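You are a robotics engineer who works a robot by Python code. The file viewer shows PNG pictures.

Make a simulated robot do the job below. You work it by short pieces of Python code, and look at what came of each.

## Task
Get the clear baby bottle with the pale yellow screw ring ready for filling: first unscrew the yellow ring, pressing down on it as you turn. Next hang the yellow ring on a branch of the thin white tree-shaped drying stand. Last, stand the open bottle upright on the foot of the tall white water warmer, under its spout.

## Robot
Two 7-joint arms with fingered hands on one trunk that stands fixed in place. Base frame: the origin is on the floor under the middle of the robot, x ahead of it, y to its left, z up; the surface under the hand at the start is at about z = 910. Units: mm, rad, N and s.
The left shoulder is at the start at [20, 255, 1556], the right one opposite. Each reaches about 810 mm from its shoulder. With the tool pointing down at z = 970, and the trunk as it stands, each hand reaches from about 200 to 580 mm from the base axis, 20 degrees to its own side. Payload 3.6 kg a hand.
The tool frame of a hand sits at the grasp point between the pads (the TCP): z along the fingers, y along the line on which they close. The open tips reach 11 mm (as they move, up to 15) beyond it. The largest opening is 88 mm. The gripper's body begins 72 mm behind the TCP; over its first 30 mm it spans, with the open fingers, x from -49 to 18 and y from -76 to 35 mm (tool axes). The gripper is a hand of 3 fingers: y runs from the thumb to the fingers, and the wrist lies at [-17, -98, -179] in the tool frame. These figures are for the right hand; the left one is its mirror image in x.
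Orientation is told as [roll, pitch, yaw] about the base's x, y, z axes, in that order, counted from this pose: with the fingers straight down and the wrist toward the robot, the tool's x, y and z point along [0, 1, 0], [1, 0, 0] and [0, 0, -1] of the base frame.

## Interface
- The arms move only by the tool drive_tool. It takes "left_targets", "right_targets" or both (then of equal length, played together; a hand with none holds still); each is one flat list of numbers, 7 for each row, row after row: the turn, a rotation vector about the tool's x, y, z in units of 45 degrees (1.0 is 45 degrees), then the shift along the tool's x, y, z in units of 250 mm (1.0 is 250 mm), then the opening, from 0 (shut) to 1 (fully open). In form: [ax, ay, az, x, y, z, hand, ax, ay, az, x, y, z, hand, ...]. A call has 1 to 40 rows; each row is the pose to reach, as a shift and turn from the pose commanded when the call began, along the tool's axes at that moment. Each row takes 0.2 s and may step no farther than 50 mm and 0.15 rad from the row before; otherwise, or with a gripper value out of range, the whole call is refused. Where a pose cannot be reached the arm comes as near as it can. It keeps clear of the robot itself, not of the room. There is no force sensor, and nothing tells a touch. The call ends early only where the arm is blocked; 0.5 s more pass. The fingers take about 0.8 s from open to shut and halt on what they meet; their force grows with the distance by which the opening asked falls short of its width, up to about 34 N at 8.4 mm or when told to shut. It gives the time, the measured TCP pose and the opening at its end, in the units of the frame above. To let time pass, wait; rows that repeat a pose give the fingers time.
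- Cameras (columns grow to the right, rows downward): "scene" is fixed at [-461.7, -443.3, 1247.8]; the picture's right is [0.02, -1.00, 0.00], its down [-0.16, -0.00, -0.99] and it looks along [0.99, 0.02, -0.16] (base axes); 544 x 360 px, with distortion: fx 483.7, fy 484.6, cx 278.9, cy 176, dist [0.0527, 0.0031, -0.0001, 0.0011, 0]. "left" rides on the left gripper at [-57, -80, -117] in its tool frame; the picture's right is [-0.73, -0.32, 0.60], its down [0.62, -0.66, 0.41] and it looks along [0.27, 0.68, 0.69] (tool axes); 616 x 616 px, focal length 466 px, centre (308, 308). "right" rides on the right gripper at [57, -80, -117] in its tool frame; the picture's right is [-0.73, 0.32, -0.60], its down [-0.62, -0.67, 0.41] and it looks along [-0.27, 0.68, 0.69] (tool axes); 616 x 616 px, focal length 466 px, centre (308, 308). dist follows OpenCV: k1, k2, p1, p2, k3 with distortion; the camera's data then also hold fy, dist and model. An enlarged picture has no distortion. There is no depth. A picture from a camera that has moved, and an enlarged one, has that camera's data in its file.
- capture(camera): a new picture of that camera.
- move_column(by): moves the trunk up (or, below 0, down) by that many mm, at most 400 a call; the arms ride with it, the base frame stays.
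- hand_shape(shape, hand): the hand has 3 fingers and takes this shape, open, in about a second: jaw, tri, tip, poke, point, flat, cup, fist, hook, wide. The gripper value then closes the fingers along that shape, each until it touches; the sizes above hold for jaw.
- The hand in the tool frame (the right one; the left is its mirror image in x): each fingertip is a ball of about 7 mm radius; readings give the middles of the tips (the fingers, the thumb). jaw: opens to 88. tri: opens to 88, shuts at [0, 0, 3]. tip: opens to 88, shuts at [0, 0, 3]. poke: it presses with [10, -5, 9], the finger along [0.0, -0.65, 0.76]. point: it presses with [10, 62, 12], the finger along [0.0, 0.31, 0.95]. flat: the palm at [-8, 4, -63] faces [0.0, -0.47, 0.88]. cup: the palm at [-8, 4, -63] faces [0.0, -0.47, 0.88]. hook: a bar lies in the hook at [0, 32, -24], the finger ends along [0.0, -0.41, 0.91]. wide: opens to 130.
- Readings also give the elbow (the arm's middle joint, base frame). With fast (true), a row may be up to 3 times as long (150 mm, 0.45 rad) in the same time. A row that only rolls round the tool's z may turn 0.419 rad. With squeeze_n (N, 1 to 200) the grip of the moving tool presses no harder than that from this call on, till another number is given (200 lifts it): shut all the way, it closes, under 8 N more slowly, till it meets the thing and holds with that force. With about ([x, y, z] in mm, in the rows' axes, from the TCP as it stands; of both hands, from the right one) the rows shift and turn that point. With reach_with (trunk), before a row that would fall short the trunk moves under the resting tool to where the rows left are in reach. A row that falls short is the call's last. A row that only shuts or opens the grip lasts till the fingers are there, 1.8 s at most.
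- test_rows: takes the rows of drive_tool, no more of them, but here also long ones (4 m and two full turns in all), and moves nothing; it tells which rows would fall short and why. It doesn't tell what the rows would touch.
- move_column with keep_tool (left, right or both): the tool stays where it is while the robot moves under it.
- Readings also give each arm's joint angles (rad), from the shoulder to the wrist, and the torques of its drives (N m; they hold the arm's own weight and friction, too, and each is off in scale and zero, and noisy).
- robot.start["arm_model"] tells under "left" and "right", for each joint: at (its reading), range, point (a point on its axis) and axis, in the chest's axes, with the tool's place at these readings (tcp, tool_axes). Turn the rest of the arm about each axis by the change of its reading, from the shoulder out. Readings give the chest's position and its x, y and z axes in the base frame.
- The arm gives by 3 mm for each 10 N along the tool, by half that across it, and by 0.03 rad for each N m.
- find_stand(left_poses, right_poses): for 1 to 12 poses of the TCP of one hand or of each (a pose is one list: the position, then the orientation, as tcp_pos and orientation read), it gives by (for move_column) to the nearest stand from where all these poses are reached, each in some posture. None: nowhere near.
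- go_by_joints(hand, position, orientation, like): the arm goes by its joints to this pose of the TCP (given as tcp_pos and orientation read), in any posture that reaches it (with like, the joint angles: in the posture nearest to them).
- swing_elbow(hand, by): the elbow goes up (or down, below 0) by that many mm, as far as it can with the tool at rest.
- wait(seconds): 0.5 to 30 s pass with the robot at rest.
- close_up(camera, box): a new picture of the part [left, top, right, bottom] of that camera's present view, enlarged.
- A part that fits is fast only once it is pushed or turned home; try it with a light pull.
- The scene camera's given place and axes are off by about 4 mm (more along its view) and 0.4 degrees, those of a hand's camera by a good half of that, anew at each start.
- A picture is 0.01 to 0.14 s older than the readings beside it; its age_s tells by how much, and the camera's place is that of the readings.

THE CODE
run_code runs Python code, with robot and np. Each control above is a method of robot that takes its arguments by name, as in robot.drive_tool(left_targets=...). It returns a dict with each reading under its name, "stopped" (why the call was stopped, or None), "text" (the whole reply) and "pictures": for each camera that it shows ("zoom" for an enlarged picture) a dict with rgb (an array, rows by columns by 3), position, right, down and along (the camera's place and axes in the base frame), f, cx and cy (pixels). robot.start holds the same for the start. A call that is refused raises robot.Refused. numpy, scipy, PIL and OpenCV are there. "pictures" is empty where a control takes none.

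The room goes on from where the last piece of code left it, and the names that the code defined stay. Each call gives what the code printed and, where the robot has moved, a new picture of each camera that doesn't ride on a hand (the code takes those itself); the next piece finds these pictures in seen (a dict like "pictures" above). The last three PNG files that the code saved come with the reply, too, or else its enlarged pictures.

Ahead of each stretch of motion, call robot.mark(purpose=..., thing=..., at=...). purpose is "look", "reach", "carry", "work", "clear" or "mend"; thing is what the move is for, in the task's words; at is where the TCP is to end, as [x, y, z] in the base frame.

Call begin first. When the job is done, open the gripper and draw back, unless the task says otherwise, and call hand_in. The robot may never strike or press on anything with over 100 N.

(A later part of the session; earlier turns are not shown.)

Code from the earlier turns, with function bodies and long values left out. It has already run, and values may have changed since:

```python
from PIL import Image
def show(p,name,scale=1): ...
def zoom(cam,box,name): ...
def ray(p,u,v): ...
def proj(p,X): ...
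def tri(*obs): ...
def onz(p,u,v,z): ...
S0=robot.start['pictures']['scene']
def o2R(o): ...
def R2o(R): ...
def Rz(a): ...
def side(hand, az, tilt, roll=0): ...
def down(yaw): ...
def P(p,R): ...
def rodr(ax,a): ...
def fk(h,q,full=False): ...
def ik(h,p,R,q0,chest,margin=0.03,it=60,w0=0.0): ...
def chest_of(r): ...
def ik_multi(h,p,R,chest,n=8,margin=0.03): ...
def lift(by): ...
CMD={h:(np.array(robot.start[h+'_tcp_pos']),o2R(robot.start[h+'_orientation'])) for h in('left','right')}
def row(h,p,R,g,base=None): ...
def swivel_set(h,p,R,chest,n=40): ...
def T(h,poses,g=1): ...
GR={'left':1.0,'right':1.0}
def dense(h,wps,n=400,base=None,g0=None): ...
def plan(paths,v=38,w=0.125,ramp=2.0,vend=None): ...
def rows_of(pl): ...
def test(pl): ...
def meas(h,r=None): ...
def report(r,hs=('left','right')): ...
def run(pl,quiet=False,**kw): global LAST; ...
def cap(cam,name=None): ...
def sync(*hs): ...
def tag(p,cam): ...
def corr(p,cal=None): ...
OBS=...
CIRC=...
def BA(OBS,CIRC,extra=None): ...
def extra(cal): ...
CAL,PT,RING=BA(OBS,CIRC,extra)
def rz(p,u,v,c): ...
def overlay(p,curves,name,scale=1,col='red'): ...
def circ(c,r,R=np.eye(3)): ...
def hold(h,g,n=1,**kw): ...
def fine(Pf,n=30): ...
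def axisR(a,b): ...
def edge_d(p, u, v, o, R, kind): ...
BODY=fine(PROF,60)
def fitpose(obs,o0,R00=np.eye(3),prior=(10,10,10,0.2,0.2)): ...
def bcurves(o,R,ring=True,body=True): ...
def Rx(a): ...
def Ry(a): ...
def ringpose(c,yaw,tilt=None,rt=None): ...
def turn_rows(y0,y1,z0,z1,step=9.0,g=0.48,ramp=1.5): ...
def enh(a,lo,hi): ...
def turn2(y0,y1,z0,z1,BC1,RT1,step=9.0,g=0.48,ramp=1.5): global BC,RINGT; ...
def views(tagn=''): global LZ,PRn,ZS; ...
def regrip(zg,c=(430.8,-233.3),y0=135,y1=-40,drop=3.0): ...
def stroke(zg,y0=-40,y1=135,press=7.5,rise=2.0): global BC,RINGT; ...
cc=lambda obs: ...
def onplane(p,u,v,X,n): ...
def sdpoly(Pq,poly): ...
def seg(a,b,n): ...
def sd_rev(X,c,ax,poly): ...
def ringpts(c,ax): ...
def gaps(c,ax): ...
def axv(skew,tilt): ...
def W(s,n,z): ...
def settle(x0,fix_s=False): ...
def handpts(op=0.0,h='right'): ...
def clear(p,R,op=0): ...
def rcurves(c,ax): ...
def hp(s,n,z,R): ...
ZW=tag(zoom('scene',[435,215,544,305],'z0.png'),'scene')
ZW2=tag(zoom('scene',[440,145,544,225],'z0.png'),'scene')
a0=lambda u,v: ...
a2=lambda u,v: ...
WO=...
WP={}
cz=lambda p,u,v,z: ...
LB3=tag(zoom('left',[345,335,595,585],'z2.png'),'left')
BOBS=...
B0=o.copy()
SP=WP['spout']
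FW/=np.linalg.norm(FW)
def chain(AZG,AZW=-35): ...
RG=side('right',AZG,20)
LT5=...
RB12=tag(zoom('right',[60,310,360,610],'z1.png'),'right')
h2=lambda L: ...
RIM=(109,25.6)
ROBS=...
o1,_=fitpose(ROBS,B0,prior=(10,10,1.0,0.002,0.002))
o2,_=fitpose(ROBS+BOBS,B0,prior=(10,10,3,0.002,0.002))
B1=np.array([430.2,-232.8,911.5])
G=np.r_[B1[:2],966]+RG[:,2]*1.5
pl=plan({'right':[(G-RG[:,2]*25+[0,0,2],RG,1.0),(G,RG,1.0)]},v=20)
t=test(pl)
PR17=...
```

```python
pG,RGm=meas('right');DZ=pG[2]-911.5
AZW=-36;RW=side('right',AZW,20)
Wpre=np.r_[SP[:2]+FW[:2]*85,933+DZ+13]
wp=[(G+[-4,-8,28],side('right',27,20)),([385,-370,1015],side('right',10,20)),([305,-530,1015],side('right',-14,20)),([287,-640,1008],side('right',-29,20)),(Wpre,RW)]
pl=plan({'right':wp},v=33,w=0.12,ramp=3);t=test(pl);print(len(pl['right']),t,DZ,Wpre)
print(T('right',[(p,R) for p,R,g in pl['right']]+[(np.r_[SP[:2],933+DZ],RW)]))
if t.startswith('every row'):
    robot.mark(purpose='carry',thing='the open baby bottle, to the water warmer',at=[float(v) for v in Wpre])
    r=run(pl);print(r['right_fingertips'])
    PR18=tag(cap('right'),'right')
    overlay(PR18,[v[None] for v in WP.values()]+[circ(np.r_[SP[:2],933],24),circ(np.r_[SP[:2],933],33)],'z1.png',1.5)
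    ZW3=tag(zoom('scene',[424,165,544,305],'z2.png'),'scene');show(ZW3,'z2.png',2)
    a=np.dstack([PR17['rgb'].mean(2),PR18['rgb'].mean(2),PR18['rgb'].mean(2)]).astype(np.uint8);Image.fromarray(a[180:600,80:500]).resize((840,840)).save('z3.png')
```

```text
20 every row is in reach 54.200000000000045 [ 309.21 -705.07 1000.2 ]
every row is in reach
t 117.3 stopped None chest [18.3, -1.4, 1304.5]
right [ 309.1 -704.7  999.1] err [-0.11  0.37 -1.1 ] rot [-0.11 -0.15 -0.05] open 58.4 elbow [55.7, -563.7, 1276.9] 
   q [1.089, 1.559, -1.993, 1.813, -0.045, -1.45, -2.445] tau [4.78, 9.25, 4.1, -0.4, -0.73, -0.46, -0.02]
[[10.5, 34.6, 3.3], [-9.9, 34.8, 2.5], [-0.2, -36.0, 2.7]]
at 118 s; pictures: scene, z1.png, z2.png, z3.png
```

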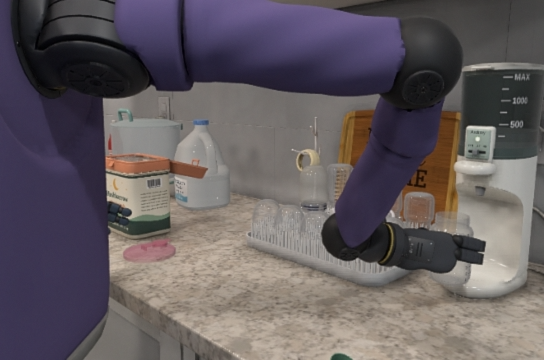

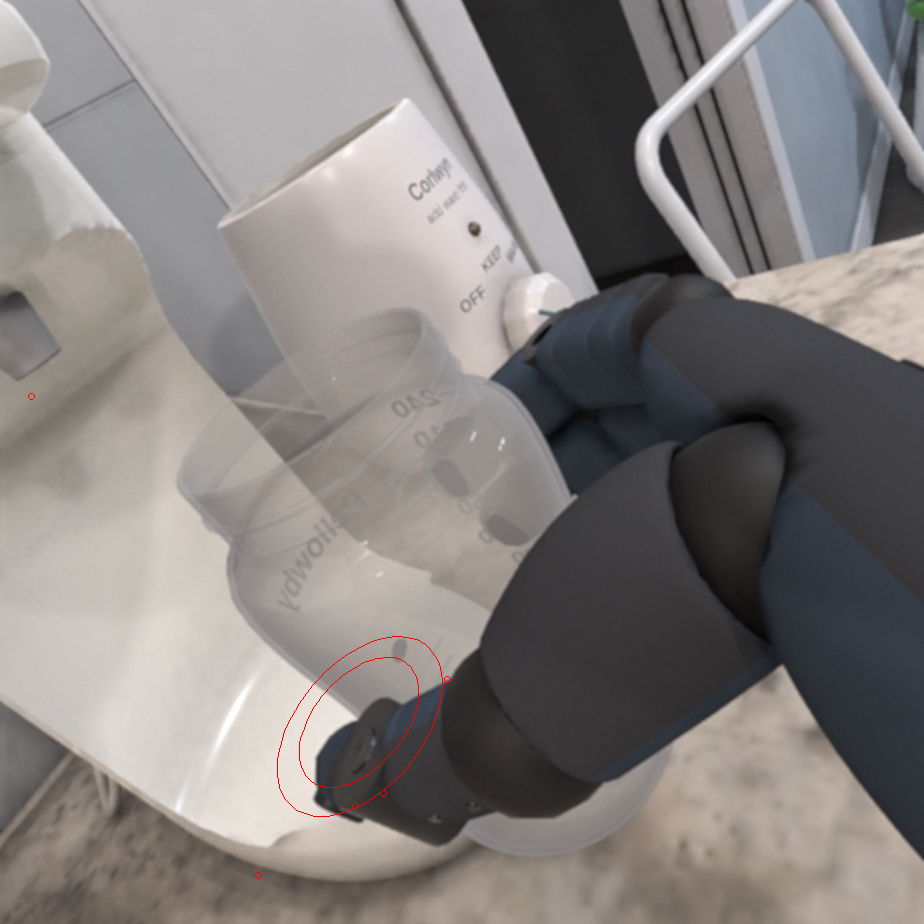

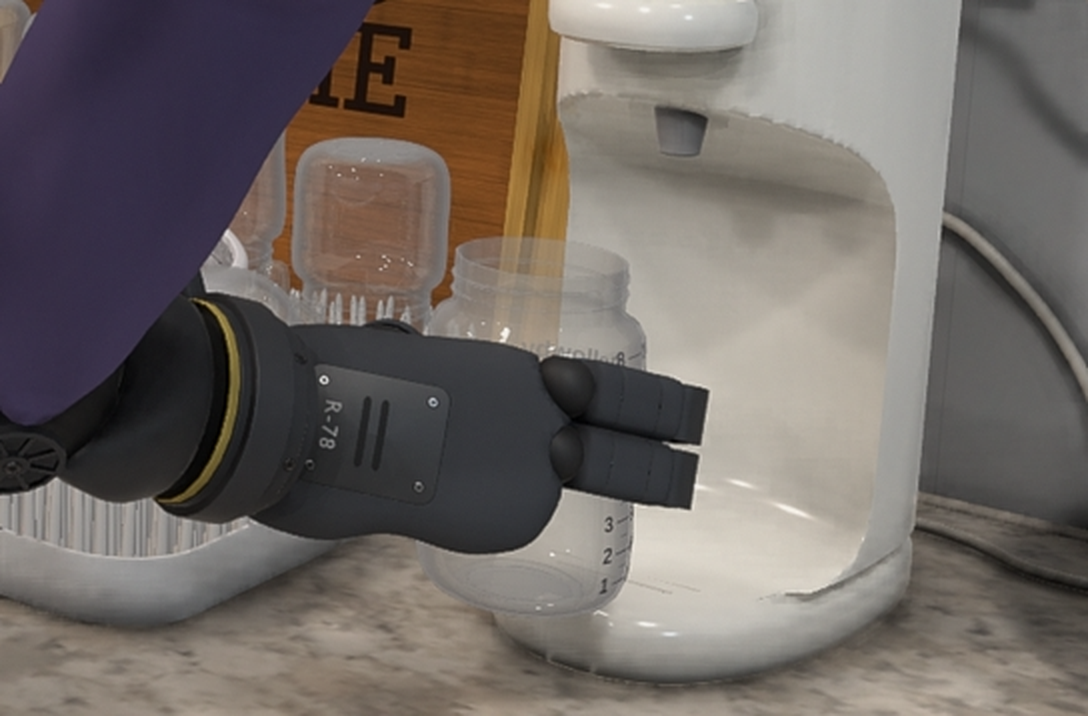

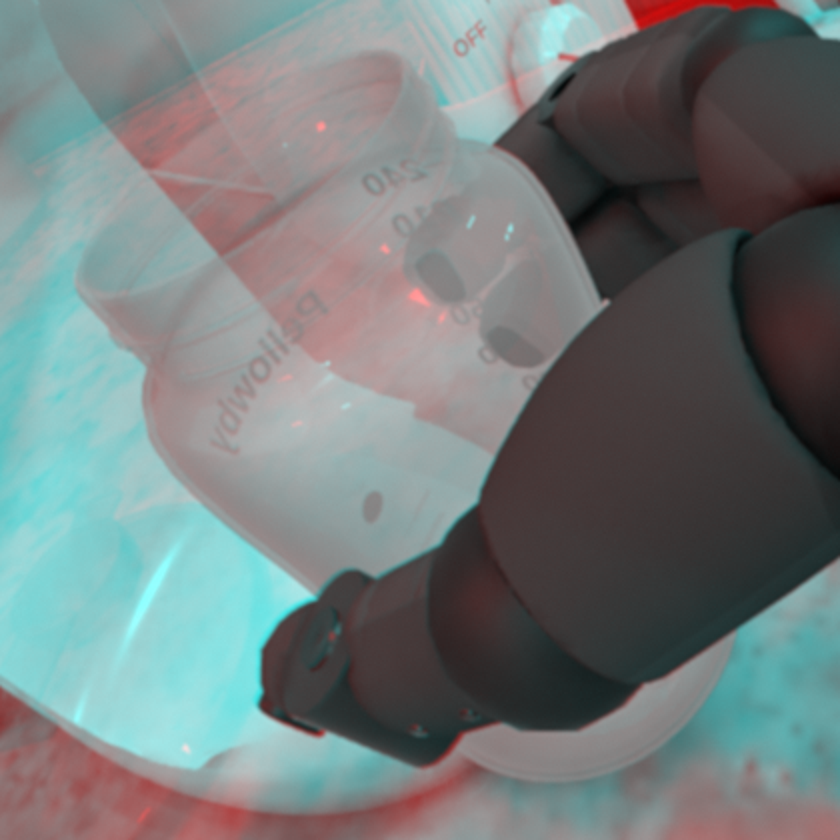

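```python
RS=tag(zoom('right',[0,150,150,300],'z1.png'),'right')
RF=tag(zoom('right',[60,400,276,616],'z2.png'),'right')
RB13=tag(zoom('right',[100,180,500,580],'z3.png'),'right')
Image.fromarray(enh(RB13['rgb'],90,230)).resize((1232,1232),Image.LANCZOS).save('z3.png')
Image.fromarray(enh(RF['rgb'],150,255)).save('z2.png')
```

```text
at 121 s; pictures: z1.png, z3.png, z2.png
```

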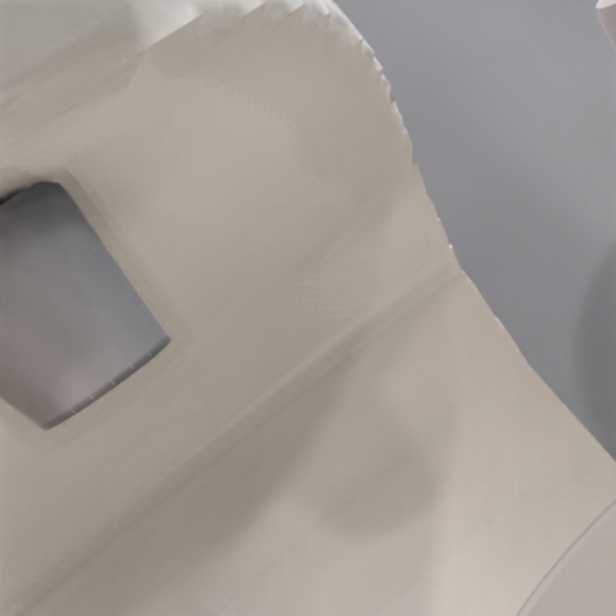

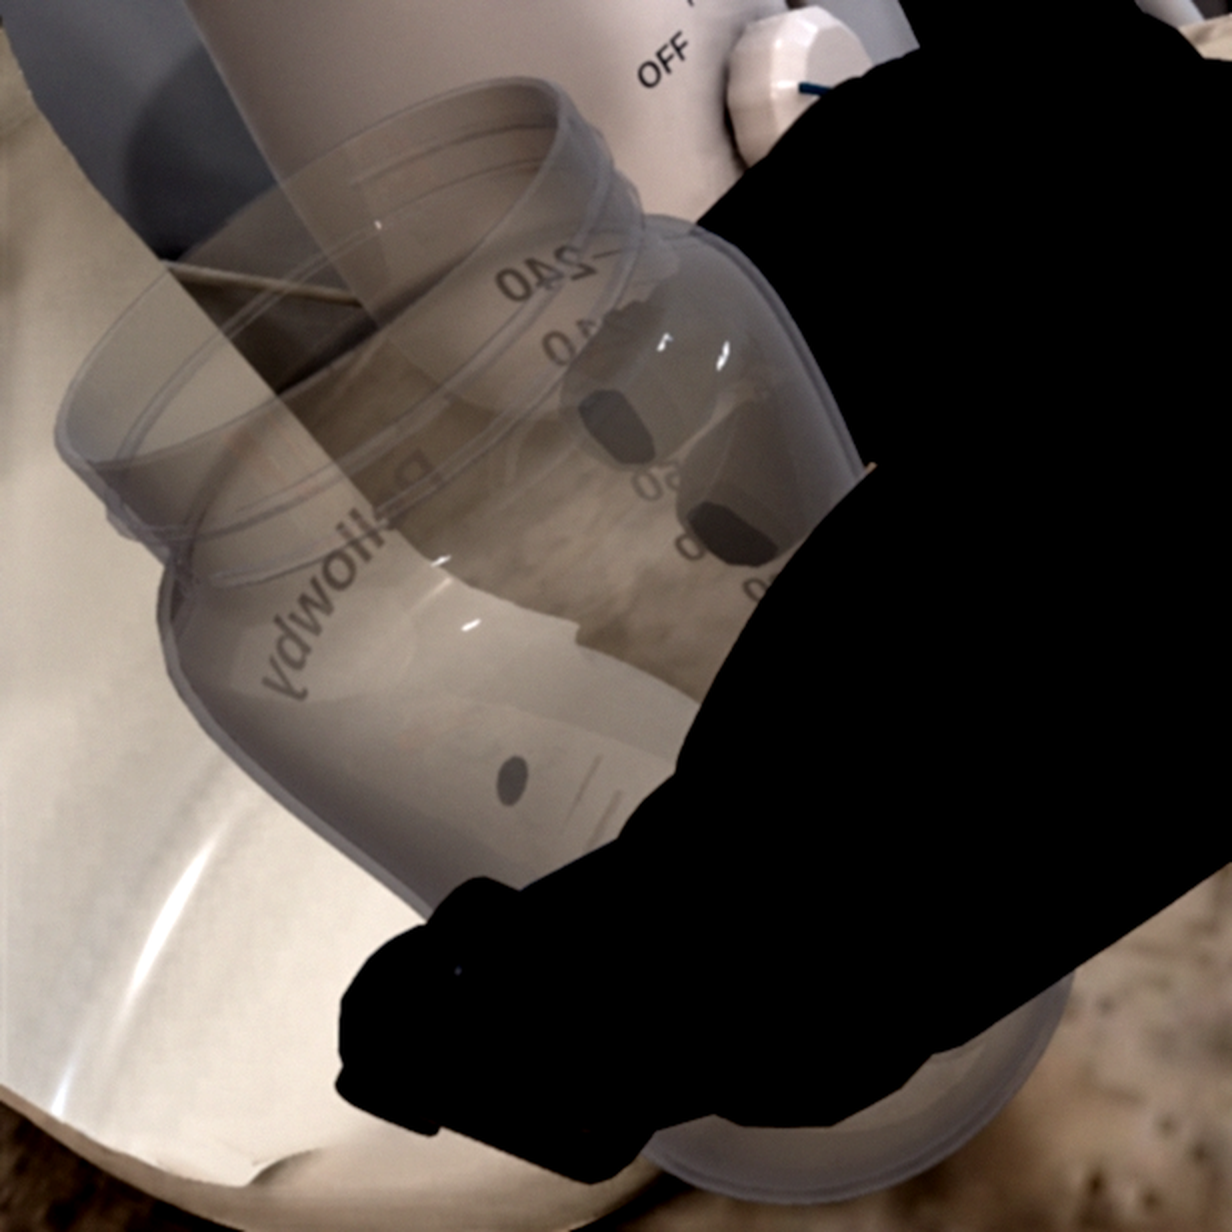

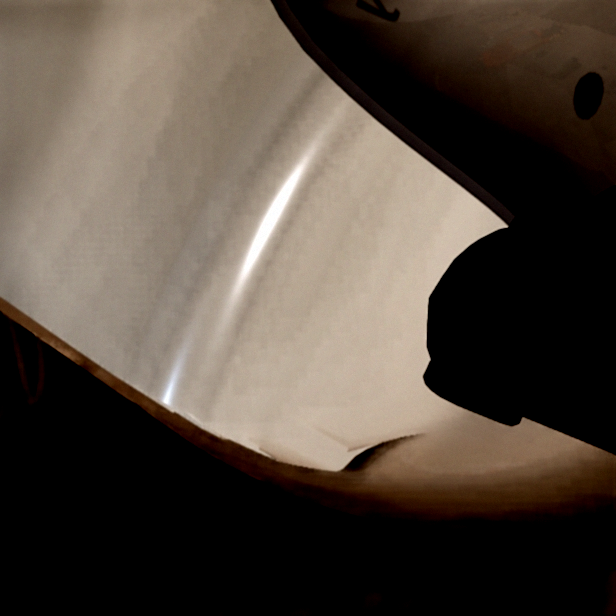

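```python
WO2={'spout':[(ZW2,441/2,445/2),(RS,109,385),(ZW3,679/2,153/2)],
'g1R':[(ZW,463/2,525/2),(RB13,618/2,792/2)],
'g2R':[(ZW,508/2,522/2),(RB13,598/2,758/2)],
'hornL':[(ZW,213/2,402/2),(RF,340,470)]}
for k,o in WO2.items(): print(k,*tri(*cc(o)),'old',WP.get(k))
HB=[(RB13,RIM,h2([(55,435),(90,465),(200,440),(380,330),(520,200),(557,110),(520,77),(400,113),(220,225),(100,345)])),
(RB13,BODY,h2([(160,640),(215,745),(320,835),(425,915),(750,260),(820,370),(860,460),(1065,1010),(980,1130),(830,1201),(700,1183)])),
(ZW3,BODY,h2([(428,325),(645,335),(632,560),(421,560),(540,614)])),
(ZW3,RIM,h2([(455,253),(628,260),(540,238)]))]
p,R=meas('right')
o3,R3=fitpose(HB,np.r_[p[:2],p[2]-DZ],prior=(10,10,10,0.02,0.02));print('bottle',o3,R3[:,2],'rel TCP',o3-p,R.T@(o3+[0,0,DZ]-p))
for p_,k,pts_ in HB: print(p_['cam'],np.round([edge_d(p_,u,v,o3,R3,k) for u,v in pts_],1))
o4,R4=fitpose(HB[:2],np.r_[p[:2],p[2]-DZ],prior=(10,10,10,0.02,0.02));print('right only',o4,R4[:,2],R.T@(o4+[0,0,DZ]-p))
CALold=CAL
OBS2=dict(OBS);OBS2.update({'spout':WO2['spout']+[a0(700,460)],'g1R':WO2['g1R']+[a0(204,586)],'g2R':WO2['g2R'],'g1L':WO['g1L'],'g2L':WO['g2L']})
CAL2,PT2,_=BA(OBS2,CIRC,extra)
```

```text
spout [ 358.61 -762.37 1076.53] [1.04 2.37 1.34] old [ 368.02 -766.44 1073.87]
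g1R [ 327.99 -758.93  937.43] [3.2 3.2] old [ 333.92 -759.66  933.02]
g2R [ 329.58 -768.74  937.39] [3.02 3.02] old None
hornL [ 397.52 -728.77  938.89] [3.08 3.08] old [ 406.3  -730.2   934.02]
rms mm 1.61 sd [0.32 0.23 0.14 0.32 0.38]
bottle [ 302.53 -701.69  948.62] [ 0.01 -0.    1.  ] rel TCP [ -6.57   3.01 -50.48] [ 1.1   1.43 -7.93]
right [-0.7 -1.9 -1.1 -0.9 -0.6 -1.4 -0.3 -0.   0.3 -0. ]
right [-2.1 -0.7 -0.7 -0.9 -1.  -0.7 -0.7 -2.3 -2.5 -1.7 -1.2]
scene [ 1.7 -2.4 -1.9  3.5  1. ]
scene [ 2.5  0.  -3.3]
rms mm 0.4 sd [0.35 0.29 0.2  0.44 0.43]
right only [ 303.37 -704.23  947.83] [ 0.   -0.02  1.  ] [ 1.09  2.99 -5.62]
cost 22.849525574940948 130
cal [[-2.56 -2.65  4.45 -8.42 -4.76  0.96]
 [ 3.    1.75 -1.16  4.04 -3.32 -1.79]
 [ 0.88 -0.65 -1.34  2.95  2.09 -0.05]]
ring [ 365.9  -366.36 1027.27   21.34] [0.82 0.46 0.74 0.16]
top [ 748.62 -515.21 1187.43] [2.12 1.29 0.95]
uf [ 724.7  -502.31 1166.69] [2.04 1.22 0.96]
ub [ 774.06 -520.18 1161.25] [2.28 1.35 1.01]
tip [ 695.55 -456.34 1113.78] [1.98 1.08 1.05]
lb [ 798.42 -529.47 1118.41] [2.58 1.52 1.12]
root [ 745.66 -512.89 1091.2 ] [3.2  1.86 1.48]
cap [ 978.98 -181.58 1167.78] [13.23  2.16  4.45]
upb [ 692.34 -501.61 1075.16] [2.89 1.76 1.51]
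spout [ 363.93 -766.01 1076.71] [1.11 1.54 0.85]
g1R [ 330.08 -760.15  935.96] [0.95 1.55 1.34]
g2R [ 331.37 -770.1   936.13] [1.11 1.61 1.38]
g1L [ 359.58 -733.32  935.01] [0.97 1.44 1.15]
g2L [ 368.88 -734.22  935.54] [0.99 1.45 1.16]
at 121 s; pictures: none, as the robot has not moved
```

```python
CAL=CAL2
for k,o in WO2.items(): print(k,*tri(*cc(o)))
o3,R3=fitpose(HB,np.r_[p[:2],p[2]-DZ],prior=(10,10,10,0.02,0.02));print('bottle',o3,R3[:,2],'rel TCP',o3-p,R.T@(o3+[0,0,DZ]-p))
for p_,k,pts_ in HB: print(p_['cam'],np.round([edge_d(p_,u,v,o3,R3,k) for u,v in pts_],1))
SP2=tri(*cc(WO2['spout']))[0];print('shift',SP2-o3)
g=tri(*cc(WO2['g2R']))[0];print('foot',g[2]-o3[2])
# niche edges
print('right wall edge',[tri(*cc(o)) for o in ([(ZW,680/2,525/2),(RB13,578/2,625/2)],)])
cz=lambda p,u,v,z:onz(corr(p),u,v,z)
LATW=np.array([-FW[1],FW[0],0])
def wn(X): return np.round([(X-SP2)@(-FW),(X-SP2)@LATW,X[2]],1)
print('highlight (depth, lateral)',[wn(cz(RF,u,v,940)) for u,v in[(300,165),(262,230),(235,295),(168,398)]],[wn(cz(ZW,u/2,v/2,940)) for u,v in[(440,328),(490,358),(570,356),(650,397)]])
print('notch',wn(cz(ZW,315/2,550/2,936)))
# right edge of the niche: a vertical line seen in both views
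def vline(obsA,obsB):
    A=[];b=[]
    for p_,u,v in obsA+obsB:
        o,d=ray(corr(p_),u,v);n=np.array([-d[1],d[0]]);n/=np.linalg.norm(n);A.append(n);b.append(n@o[:2])
    return np.linalg.lstsq(np.array(A),np.array(b),rcond=None)[0]
e=vline([(ZW,800/2,130/2),(ZW,783/2,300/2)],[(RB13,165/2,262/2),(RB13,330/2,460/2)]);print('right edge',wn(np.r_[e,990]))
e=vline([(ZW,294/2,60/2),(ZW,283/2,220/2)],[(RF,5,300),(RF,100,365)]);print('left edge',wn(np.r_[e,990]))
for az in(-36,-44):
    Rr=side('right',az,20);Pf=np.r_[SP2[:2],990]-Rr@np.array([1,1,-5]);S=handpts(10);X=Pf+S[:,:3]@Rr.T
    print(az,[ (wn(X[i]),S[i,3]) for i in(0,5,11,36,41,47)])
```

```text
spout [ 363.43 -765.89 1076.77] [0.03 0.35 0.33]
g1R [ 329.68 -760.11  936.15] [0.1 0.1]
g2R [ 331.36 -770.11  936.08] [0.06 0.06]
hornL [ 400.31 -729.73  937.24] [0.1 0.1]
rms mm 0.8 sd [0.23 0.23 0.13 0.3  0.27]
bottle [ 304.91 -701.    947.28] [-0.01 -0.01  1.  ] rel TCP [ -4.19   3.7  -51.82] [ 0.35 -0.52 -6.04]
right [-0.6  0.1  0.5  0.4  0.3 -0.7 -0.7 -0.6 -0.4 -0.8]
right [-1.5  0.3  0.5 -0.4 -0.3  0.3  0.4  0.9  0.8  0.6 -0.1]
scene [-0.4  0.1  1.2 -0.6 -2.8]
scene [-0.1  0.4 -0.5]
shift [ 58.52 -64.88 129.49]
foot -11.1957714505686
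right wall edge [(array([ 327.49, -804.42,  937.08]), array([0.18, 0.18]))]
highlight (depth, lateral) [array([ 57.7,  -9.3, 940. ]), array([ 54.8, -23.3, 940. ]), array([ 49.1, -35.7, 940. ]), array([ 47.2, -55.1, 940. ])] [array([ 79.5, -36.6, 940. ]), array([ 67.5, -18.7, 940. ]), array([ 82.6,  -6.5, 940. ]), array([ 68.5,  18.2, 940. ])]
notch [-63.2   5.6 936. ]
right edge [ 41.4  55.5 990. ]
left edge [ 39.2 -57.4 990. ]
-36 [(array([ 11.3,  41.7, 976.9]), np.float64(8.5)), (array([ -5.4,  49.7, 983.4]), np.float64(8.5)), (array([-27.2,  55.7, 991.6]), np.float64(11.0)), (array([ -0.7, -44.6, 986.3]), np.float64(10.0)), (array([-22.9, -45.7, 994.2]), np.float64(12.0)), (array([ -52.5,  -40.3, 1005.1]), np.float64(14.0))]
-44 [(array([  5.4,  42.8, 976.9]), np.float64(8.5)), (array([-12.2,  48.5, 983.4]), np.float64(8.5)), (array([-34.7,  51.4, 991.6]), np.float64(11.0)), (array([  5.5, -44.2, 986.3]), np.float64(10.0)), (array([-16.3, -48.4, 994.2]), np.float64(12.0)), (array([ -46.4,  -47.2, 1005.1]), np.float64(14.0))]
at 121 s; pictures: none, as the robot has not moved
```

```python
p0,R0_=CMD['right'];sh=np.r_[(SP2-o3)[:2],0]
Pf=p0+sh+[0,0,-10.7]
pl=plan({'right':[(p0+sh*0.6+[0,0,-1],RW),(p0+sh*0.95+[0,0,-3],RW),(Pf+[0,0,3],RW)]},v=17,ramp=2.5)
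pl['right'].append((Pf,RW,GR['right']))
t=test(pl);print(len(pl['right']),t,Pf)
if t.startswith('every row'):
    robot.mark(purpose='carry',thing='the open baby bottle, onto the foot of the water warmer under the spout',at=[float(v) for v in Pf])
    r=run(pl);print(r['right_fingertips'])
    PR19=tag(cap('right'),'right')
    tg=[circ(np.r_[SP2[:2],936],24),circ(np.r_[SP2[:2],936+109],25.6),np.array([SP2,np.r_[SP2[:2],936]])]
    overlay(PR19,tg,'z1.png',1.5)
    ZW4=tag(zoom('scene',[424,165,544,305],'z2.png'),'scene');overlay(ZW4,tg,'z2.png',2)
    a=np.dstack([PR18['rgb'].mean(2),PR19['rgb'].mean(2),PR19['rgb'].mean(2)]).astype(np.uint8);Image.fromarray(a[180:600,80:500]).resize((840,840)).save('z3.png')
```

```text
9 every row is in reach [ 367.73 -769.95  989.5 ]
t 124.9 stopped None chest [19.0, -1.3, 1304.2]
right [ 368.1 -770.1  989.7] err [ 0.37 -0.15  0.2 ] rot [-0.2  -0.08 -0.05] open 58.4 elbow [99.8, -560.8, 1258.6] 
   q [1.182, 1.405, -2.044, 1.422, 0.04, -1.196, -2.484] tau [5.62, 7.38, 3.7, -1.83, -0.57, -0.36, 0.01]
[[10.5, 34.6, 3.3], [-9.9, 34.8, 2.5], [0.3, -37.8, 3.6]]
at 126 s; pictures: scene, z1.png, z2.png, z3.png
```

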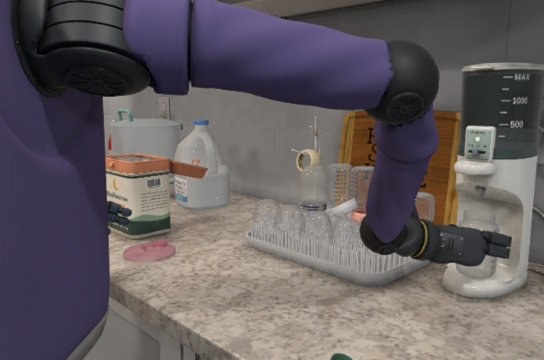

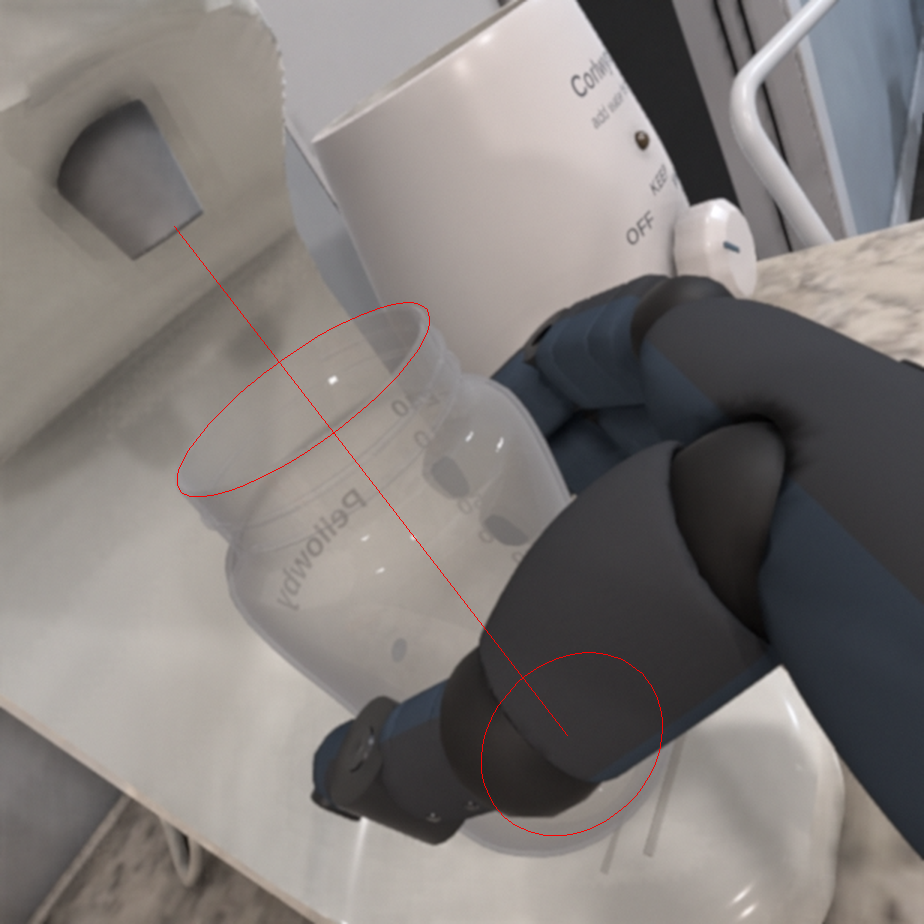

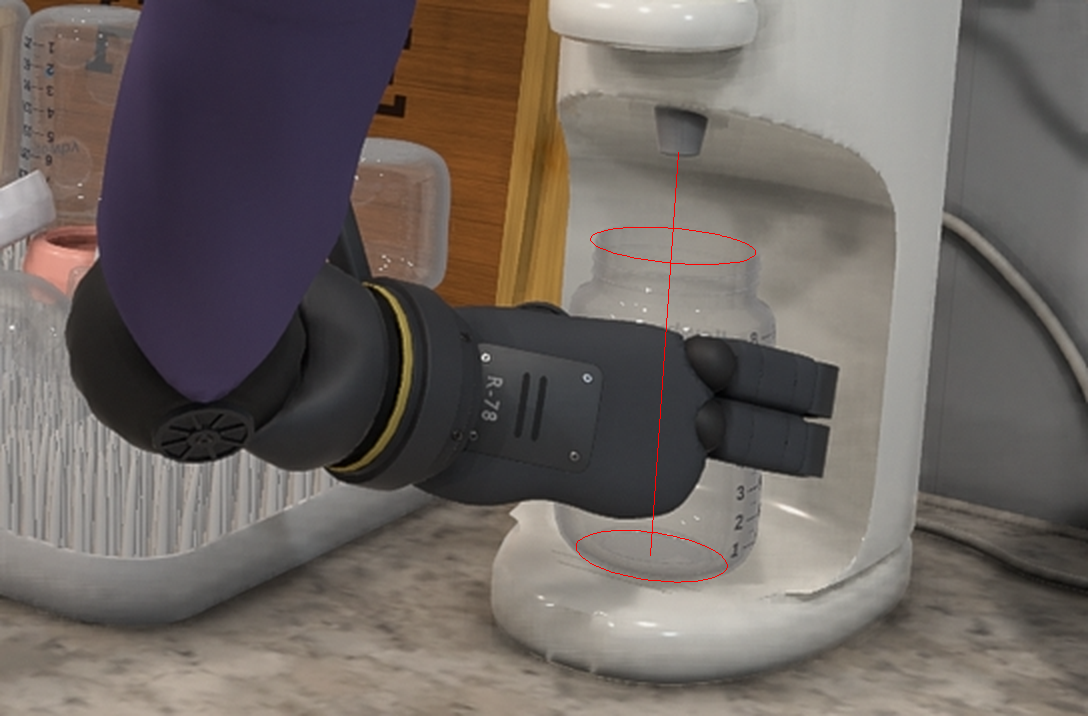

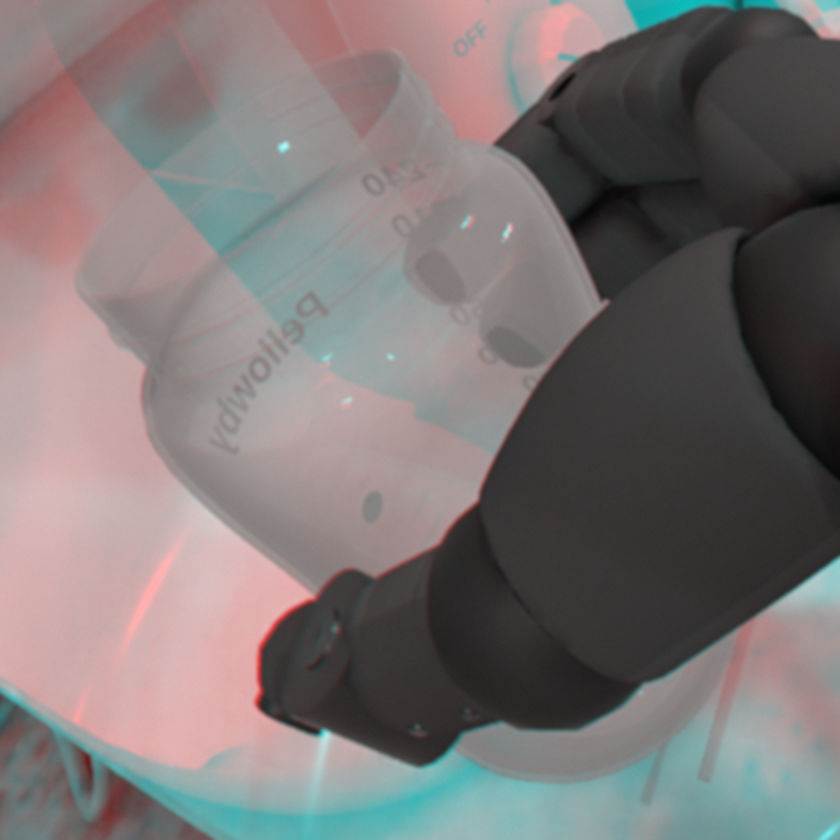

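```python
p0,R0_=CMD['right'];p1=p0+[0,0,-2]
robot.mark(purpose='clear',thing='the open baby bottle, under the spout',at=[float(v) for v in p1])
r=run({'right':[(p1,R0_,GR['right']),(p1,R0_,0.68),(p1,R0_,0.78),(p1,R0_,0.97)]});print(r['right_fingertips'])
PR20=tag(cap('right'),'right');overlay(PR20,tg,'z1.png',1.5)
ZW5=tag(zoom('scene',[424,165,544,305],'z2.png'),'scene');overlay(ZW5,tg,'z2.png',2)
```

```text
t 127.5 stopped None chest [19.0, -1.3, 1304.2]
right [ 367.1 -771.1  987.9] err [-0.63 -1.15  0.4 ] rot [-0.2  -0.08 -0.05] open 85.9 elbow [100.4, -554.8, 1258.6] 
   q [1.176, 1.401, -2.046, 1.417, 0.04, -1.194, -2.478] tau [6.4, 8.57, 3.76, -1.76, -0.58, -0.46, 0.0]
[[10.0, 50.6, 4.1], [-10.1, 50.0, 3.4], [-0.9, -50.5, 1.0]]
at 128 s; pictures: scene, z1.png, z2.png
```

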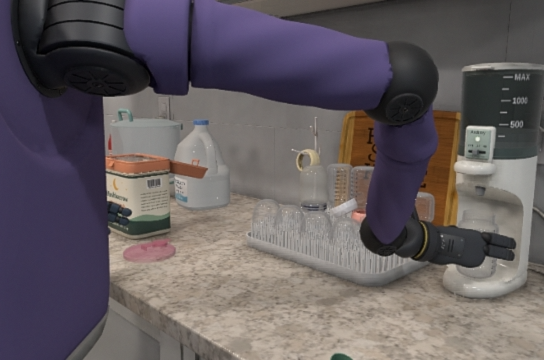

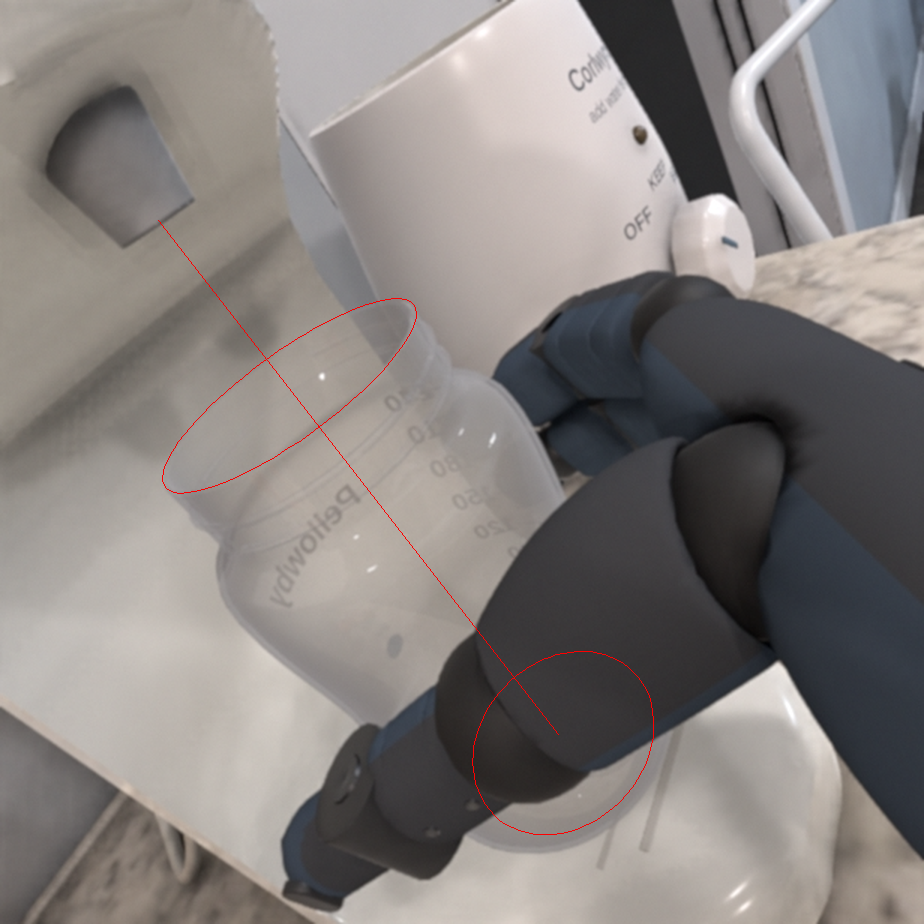

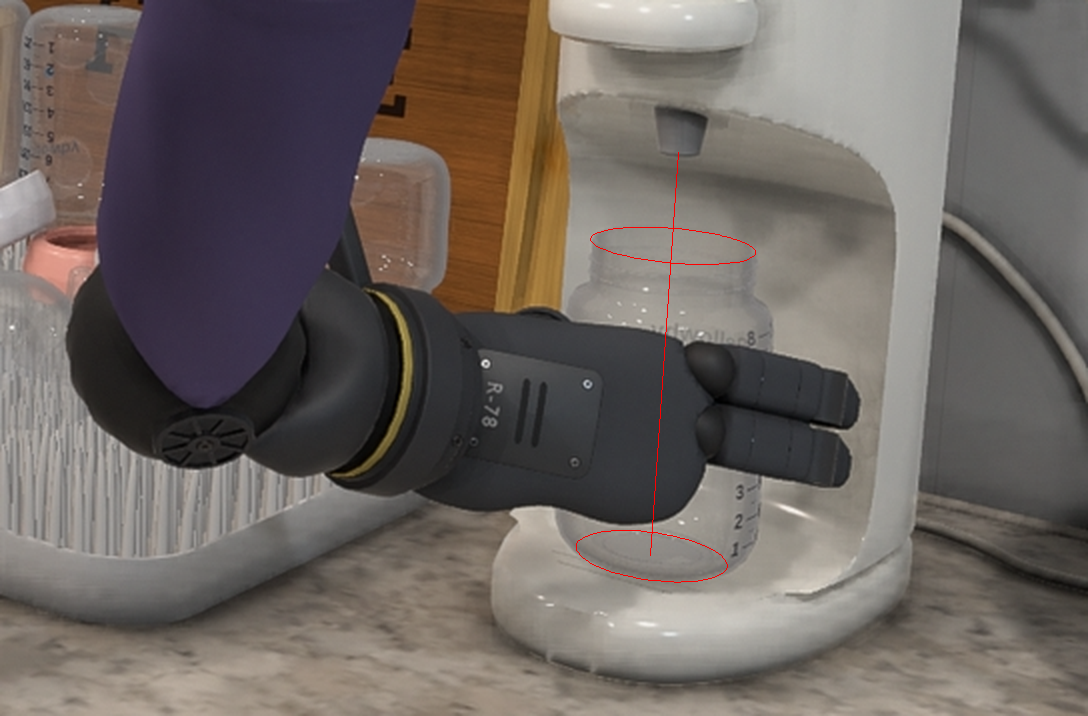

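```python
p0,R0_=CMD['right'];hz=np.r_[R0_[:2,2],0];hz/=np.linalg.norm(hz)
pe=p0-hz*150+[0,0,65]
pl=plan({'right':[(p0-hz*60+[0,0,10],R0_,1.0),(pe,R0_,1.0)]},v=28,ramp=3)
t=test(pl);print(len(pl['right']),t,pe)
if t.startswith('every row'):
    robot.mark(purpose='clear',thing='the open baby bottle, under the spout',at=[float(v) for v in pe])
    r=run(pl)
    ZW6=tag(zoom('scene',[424,110,544,305],'z1.png'),'scene');overlay(ZW6,tg,'z1.png',2)
    LT6=tag(zoom('left',[456,70,616,230],'z2.png'),'left')
    Image.fromarray(np.hstack([LT5['rgb'],LT6['rgb']])).save('z2.png')
    S9=cap('scene')
    d=np.abs(S9['rgb'].astype(int)-S0['rgb'].astype(int)).mean(2)
    Image.fromarray(np.vstack([np.hstack([S0['rgb'],S9['rgb']]),np.hstack([np.dstack([np.clip(d*4,0,255).astype(np.uint8)]*3),np.zeros_like(S9['rgb'])])])).save('z3.png')
```

```text
9 every row is in reach [ 246.37 -681.78 1052.5 ]
t 132.5 stopped None chest [19.1, -1.2, 1305.4]
right [ 245.3 -682.4 1050.4] err [-1.07 -0.62 -2.1 ] rot [-0.2  -0.08 -0.05] open 85.9 elbow [-12.2, -560.8, 1316.9] 
   q [1.108, 1.82, -2.002, 2.126, -0.136, -1.52, -2.506] tau [0.56, 7.46, 3.96, 1.29, -0.67, -0.5, -0.03]
at 134 s; pictures: scene, z1.png, z2.png, z3.png
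```

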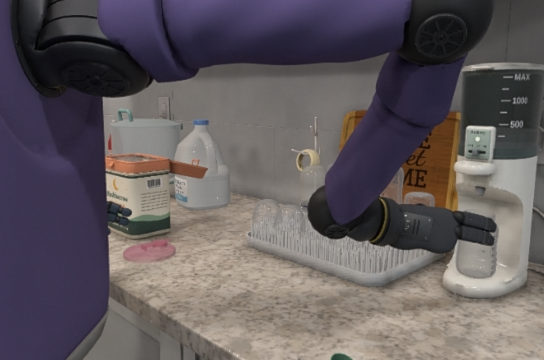

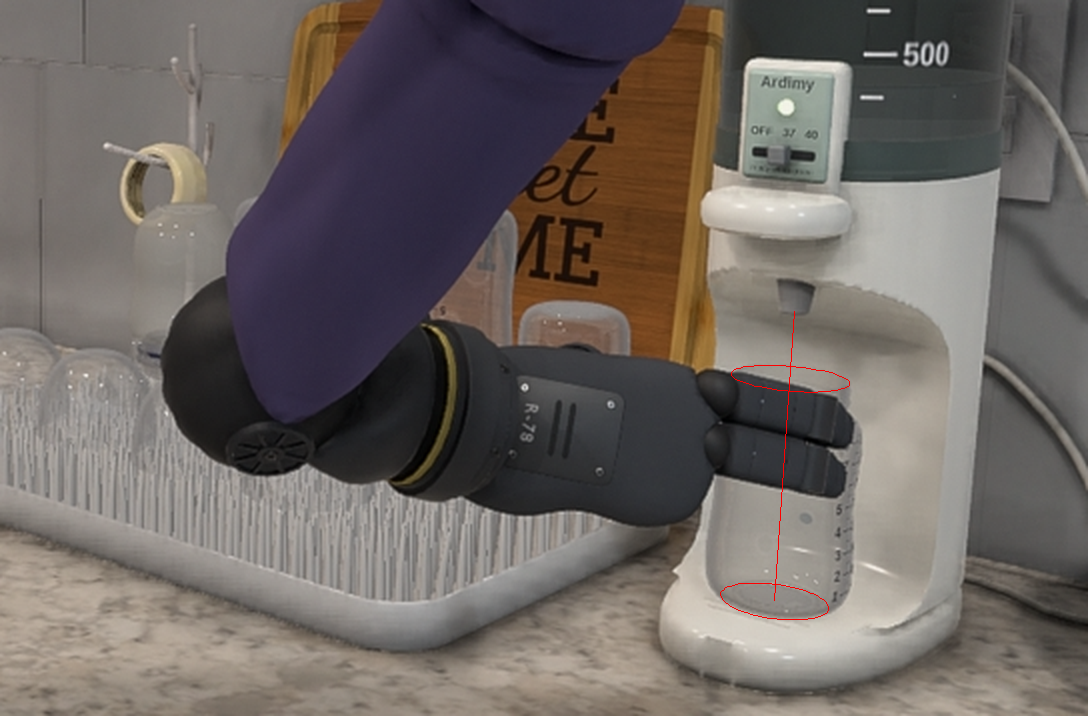

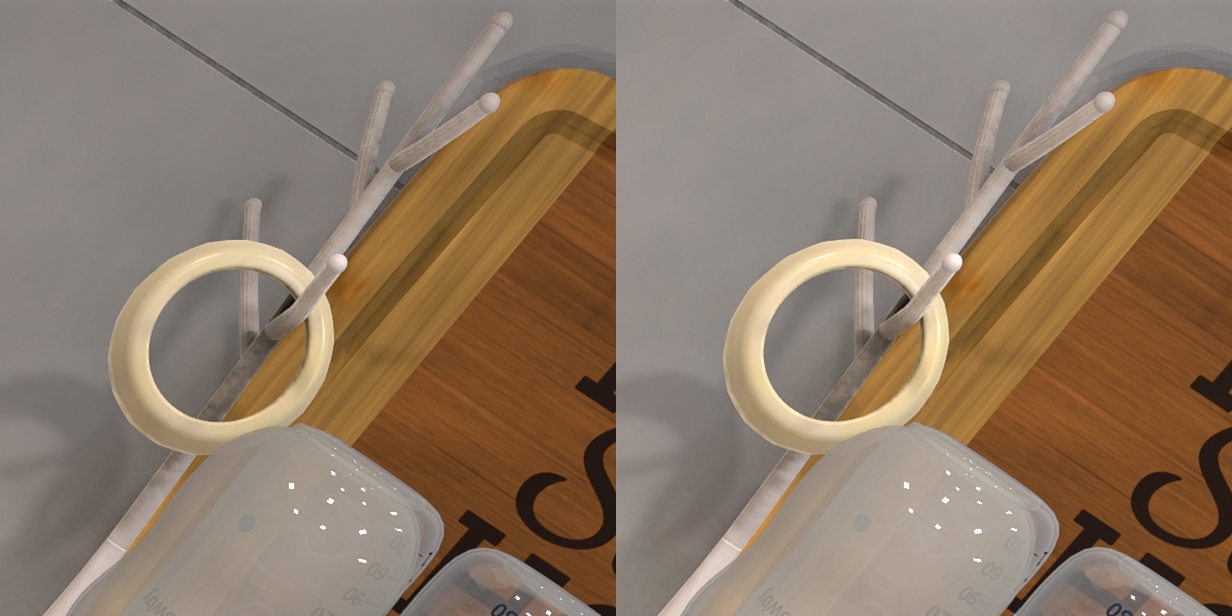

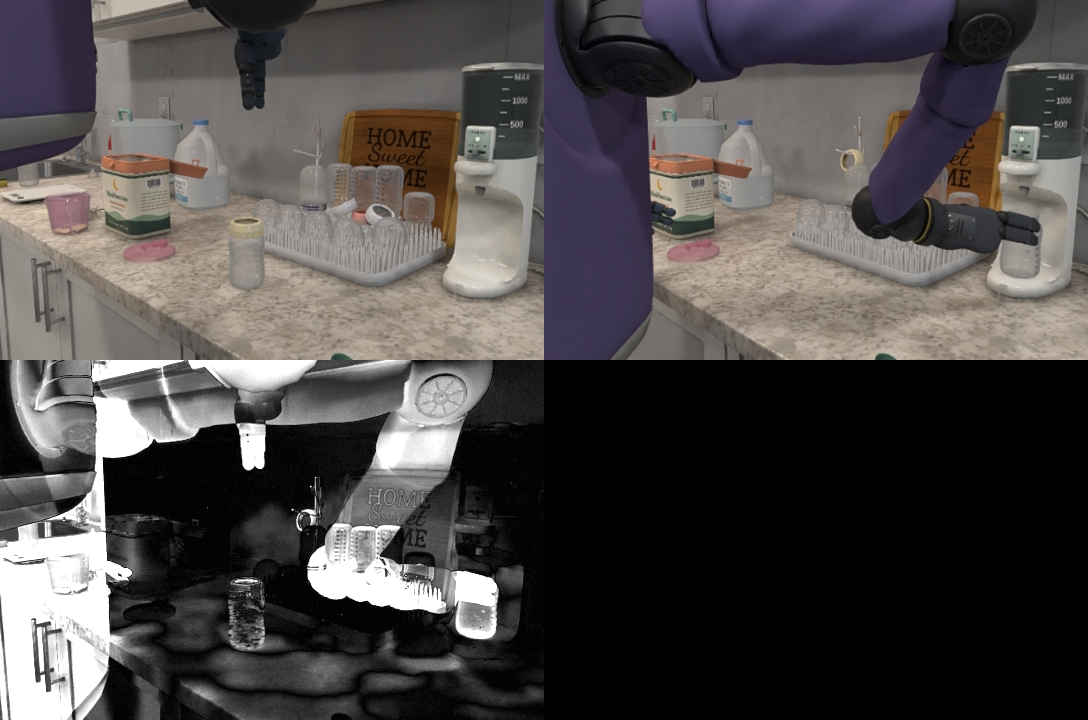

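Request:
hand_in()

```text
Handed in.
```

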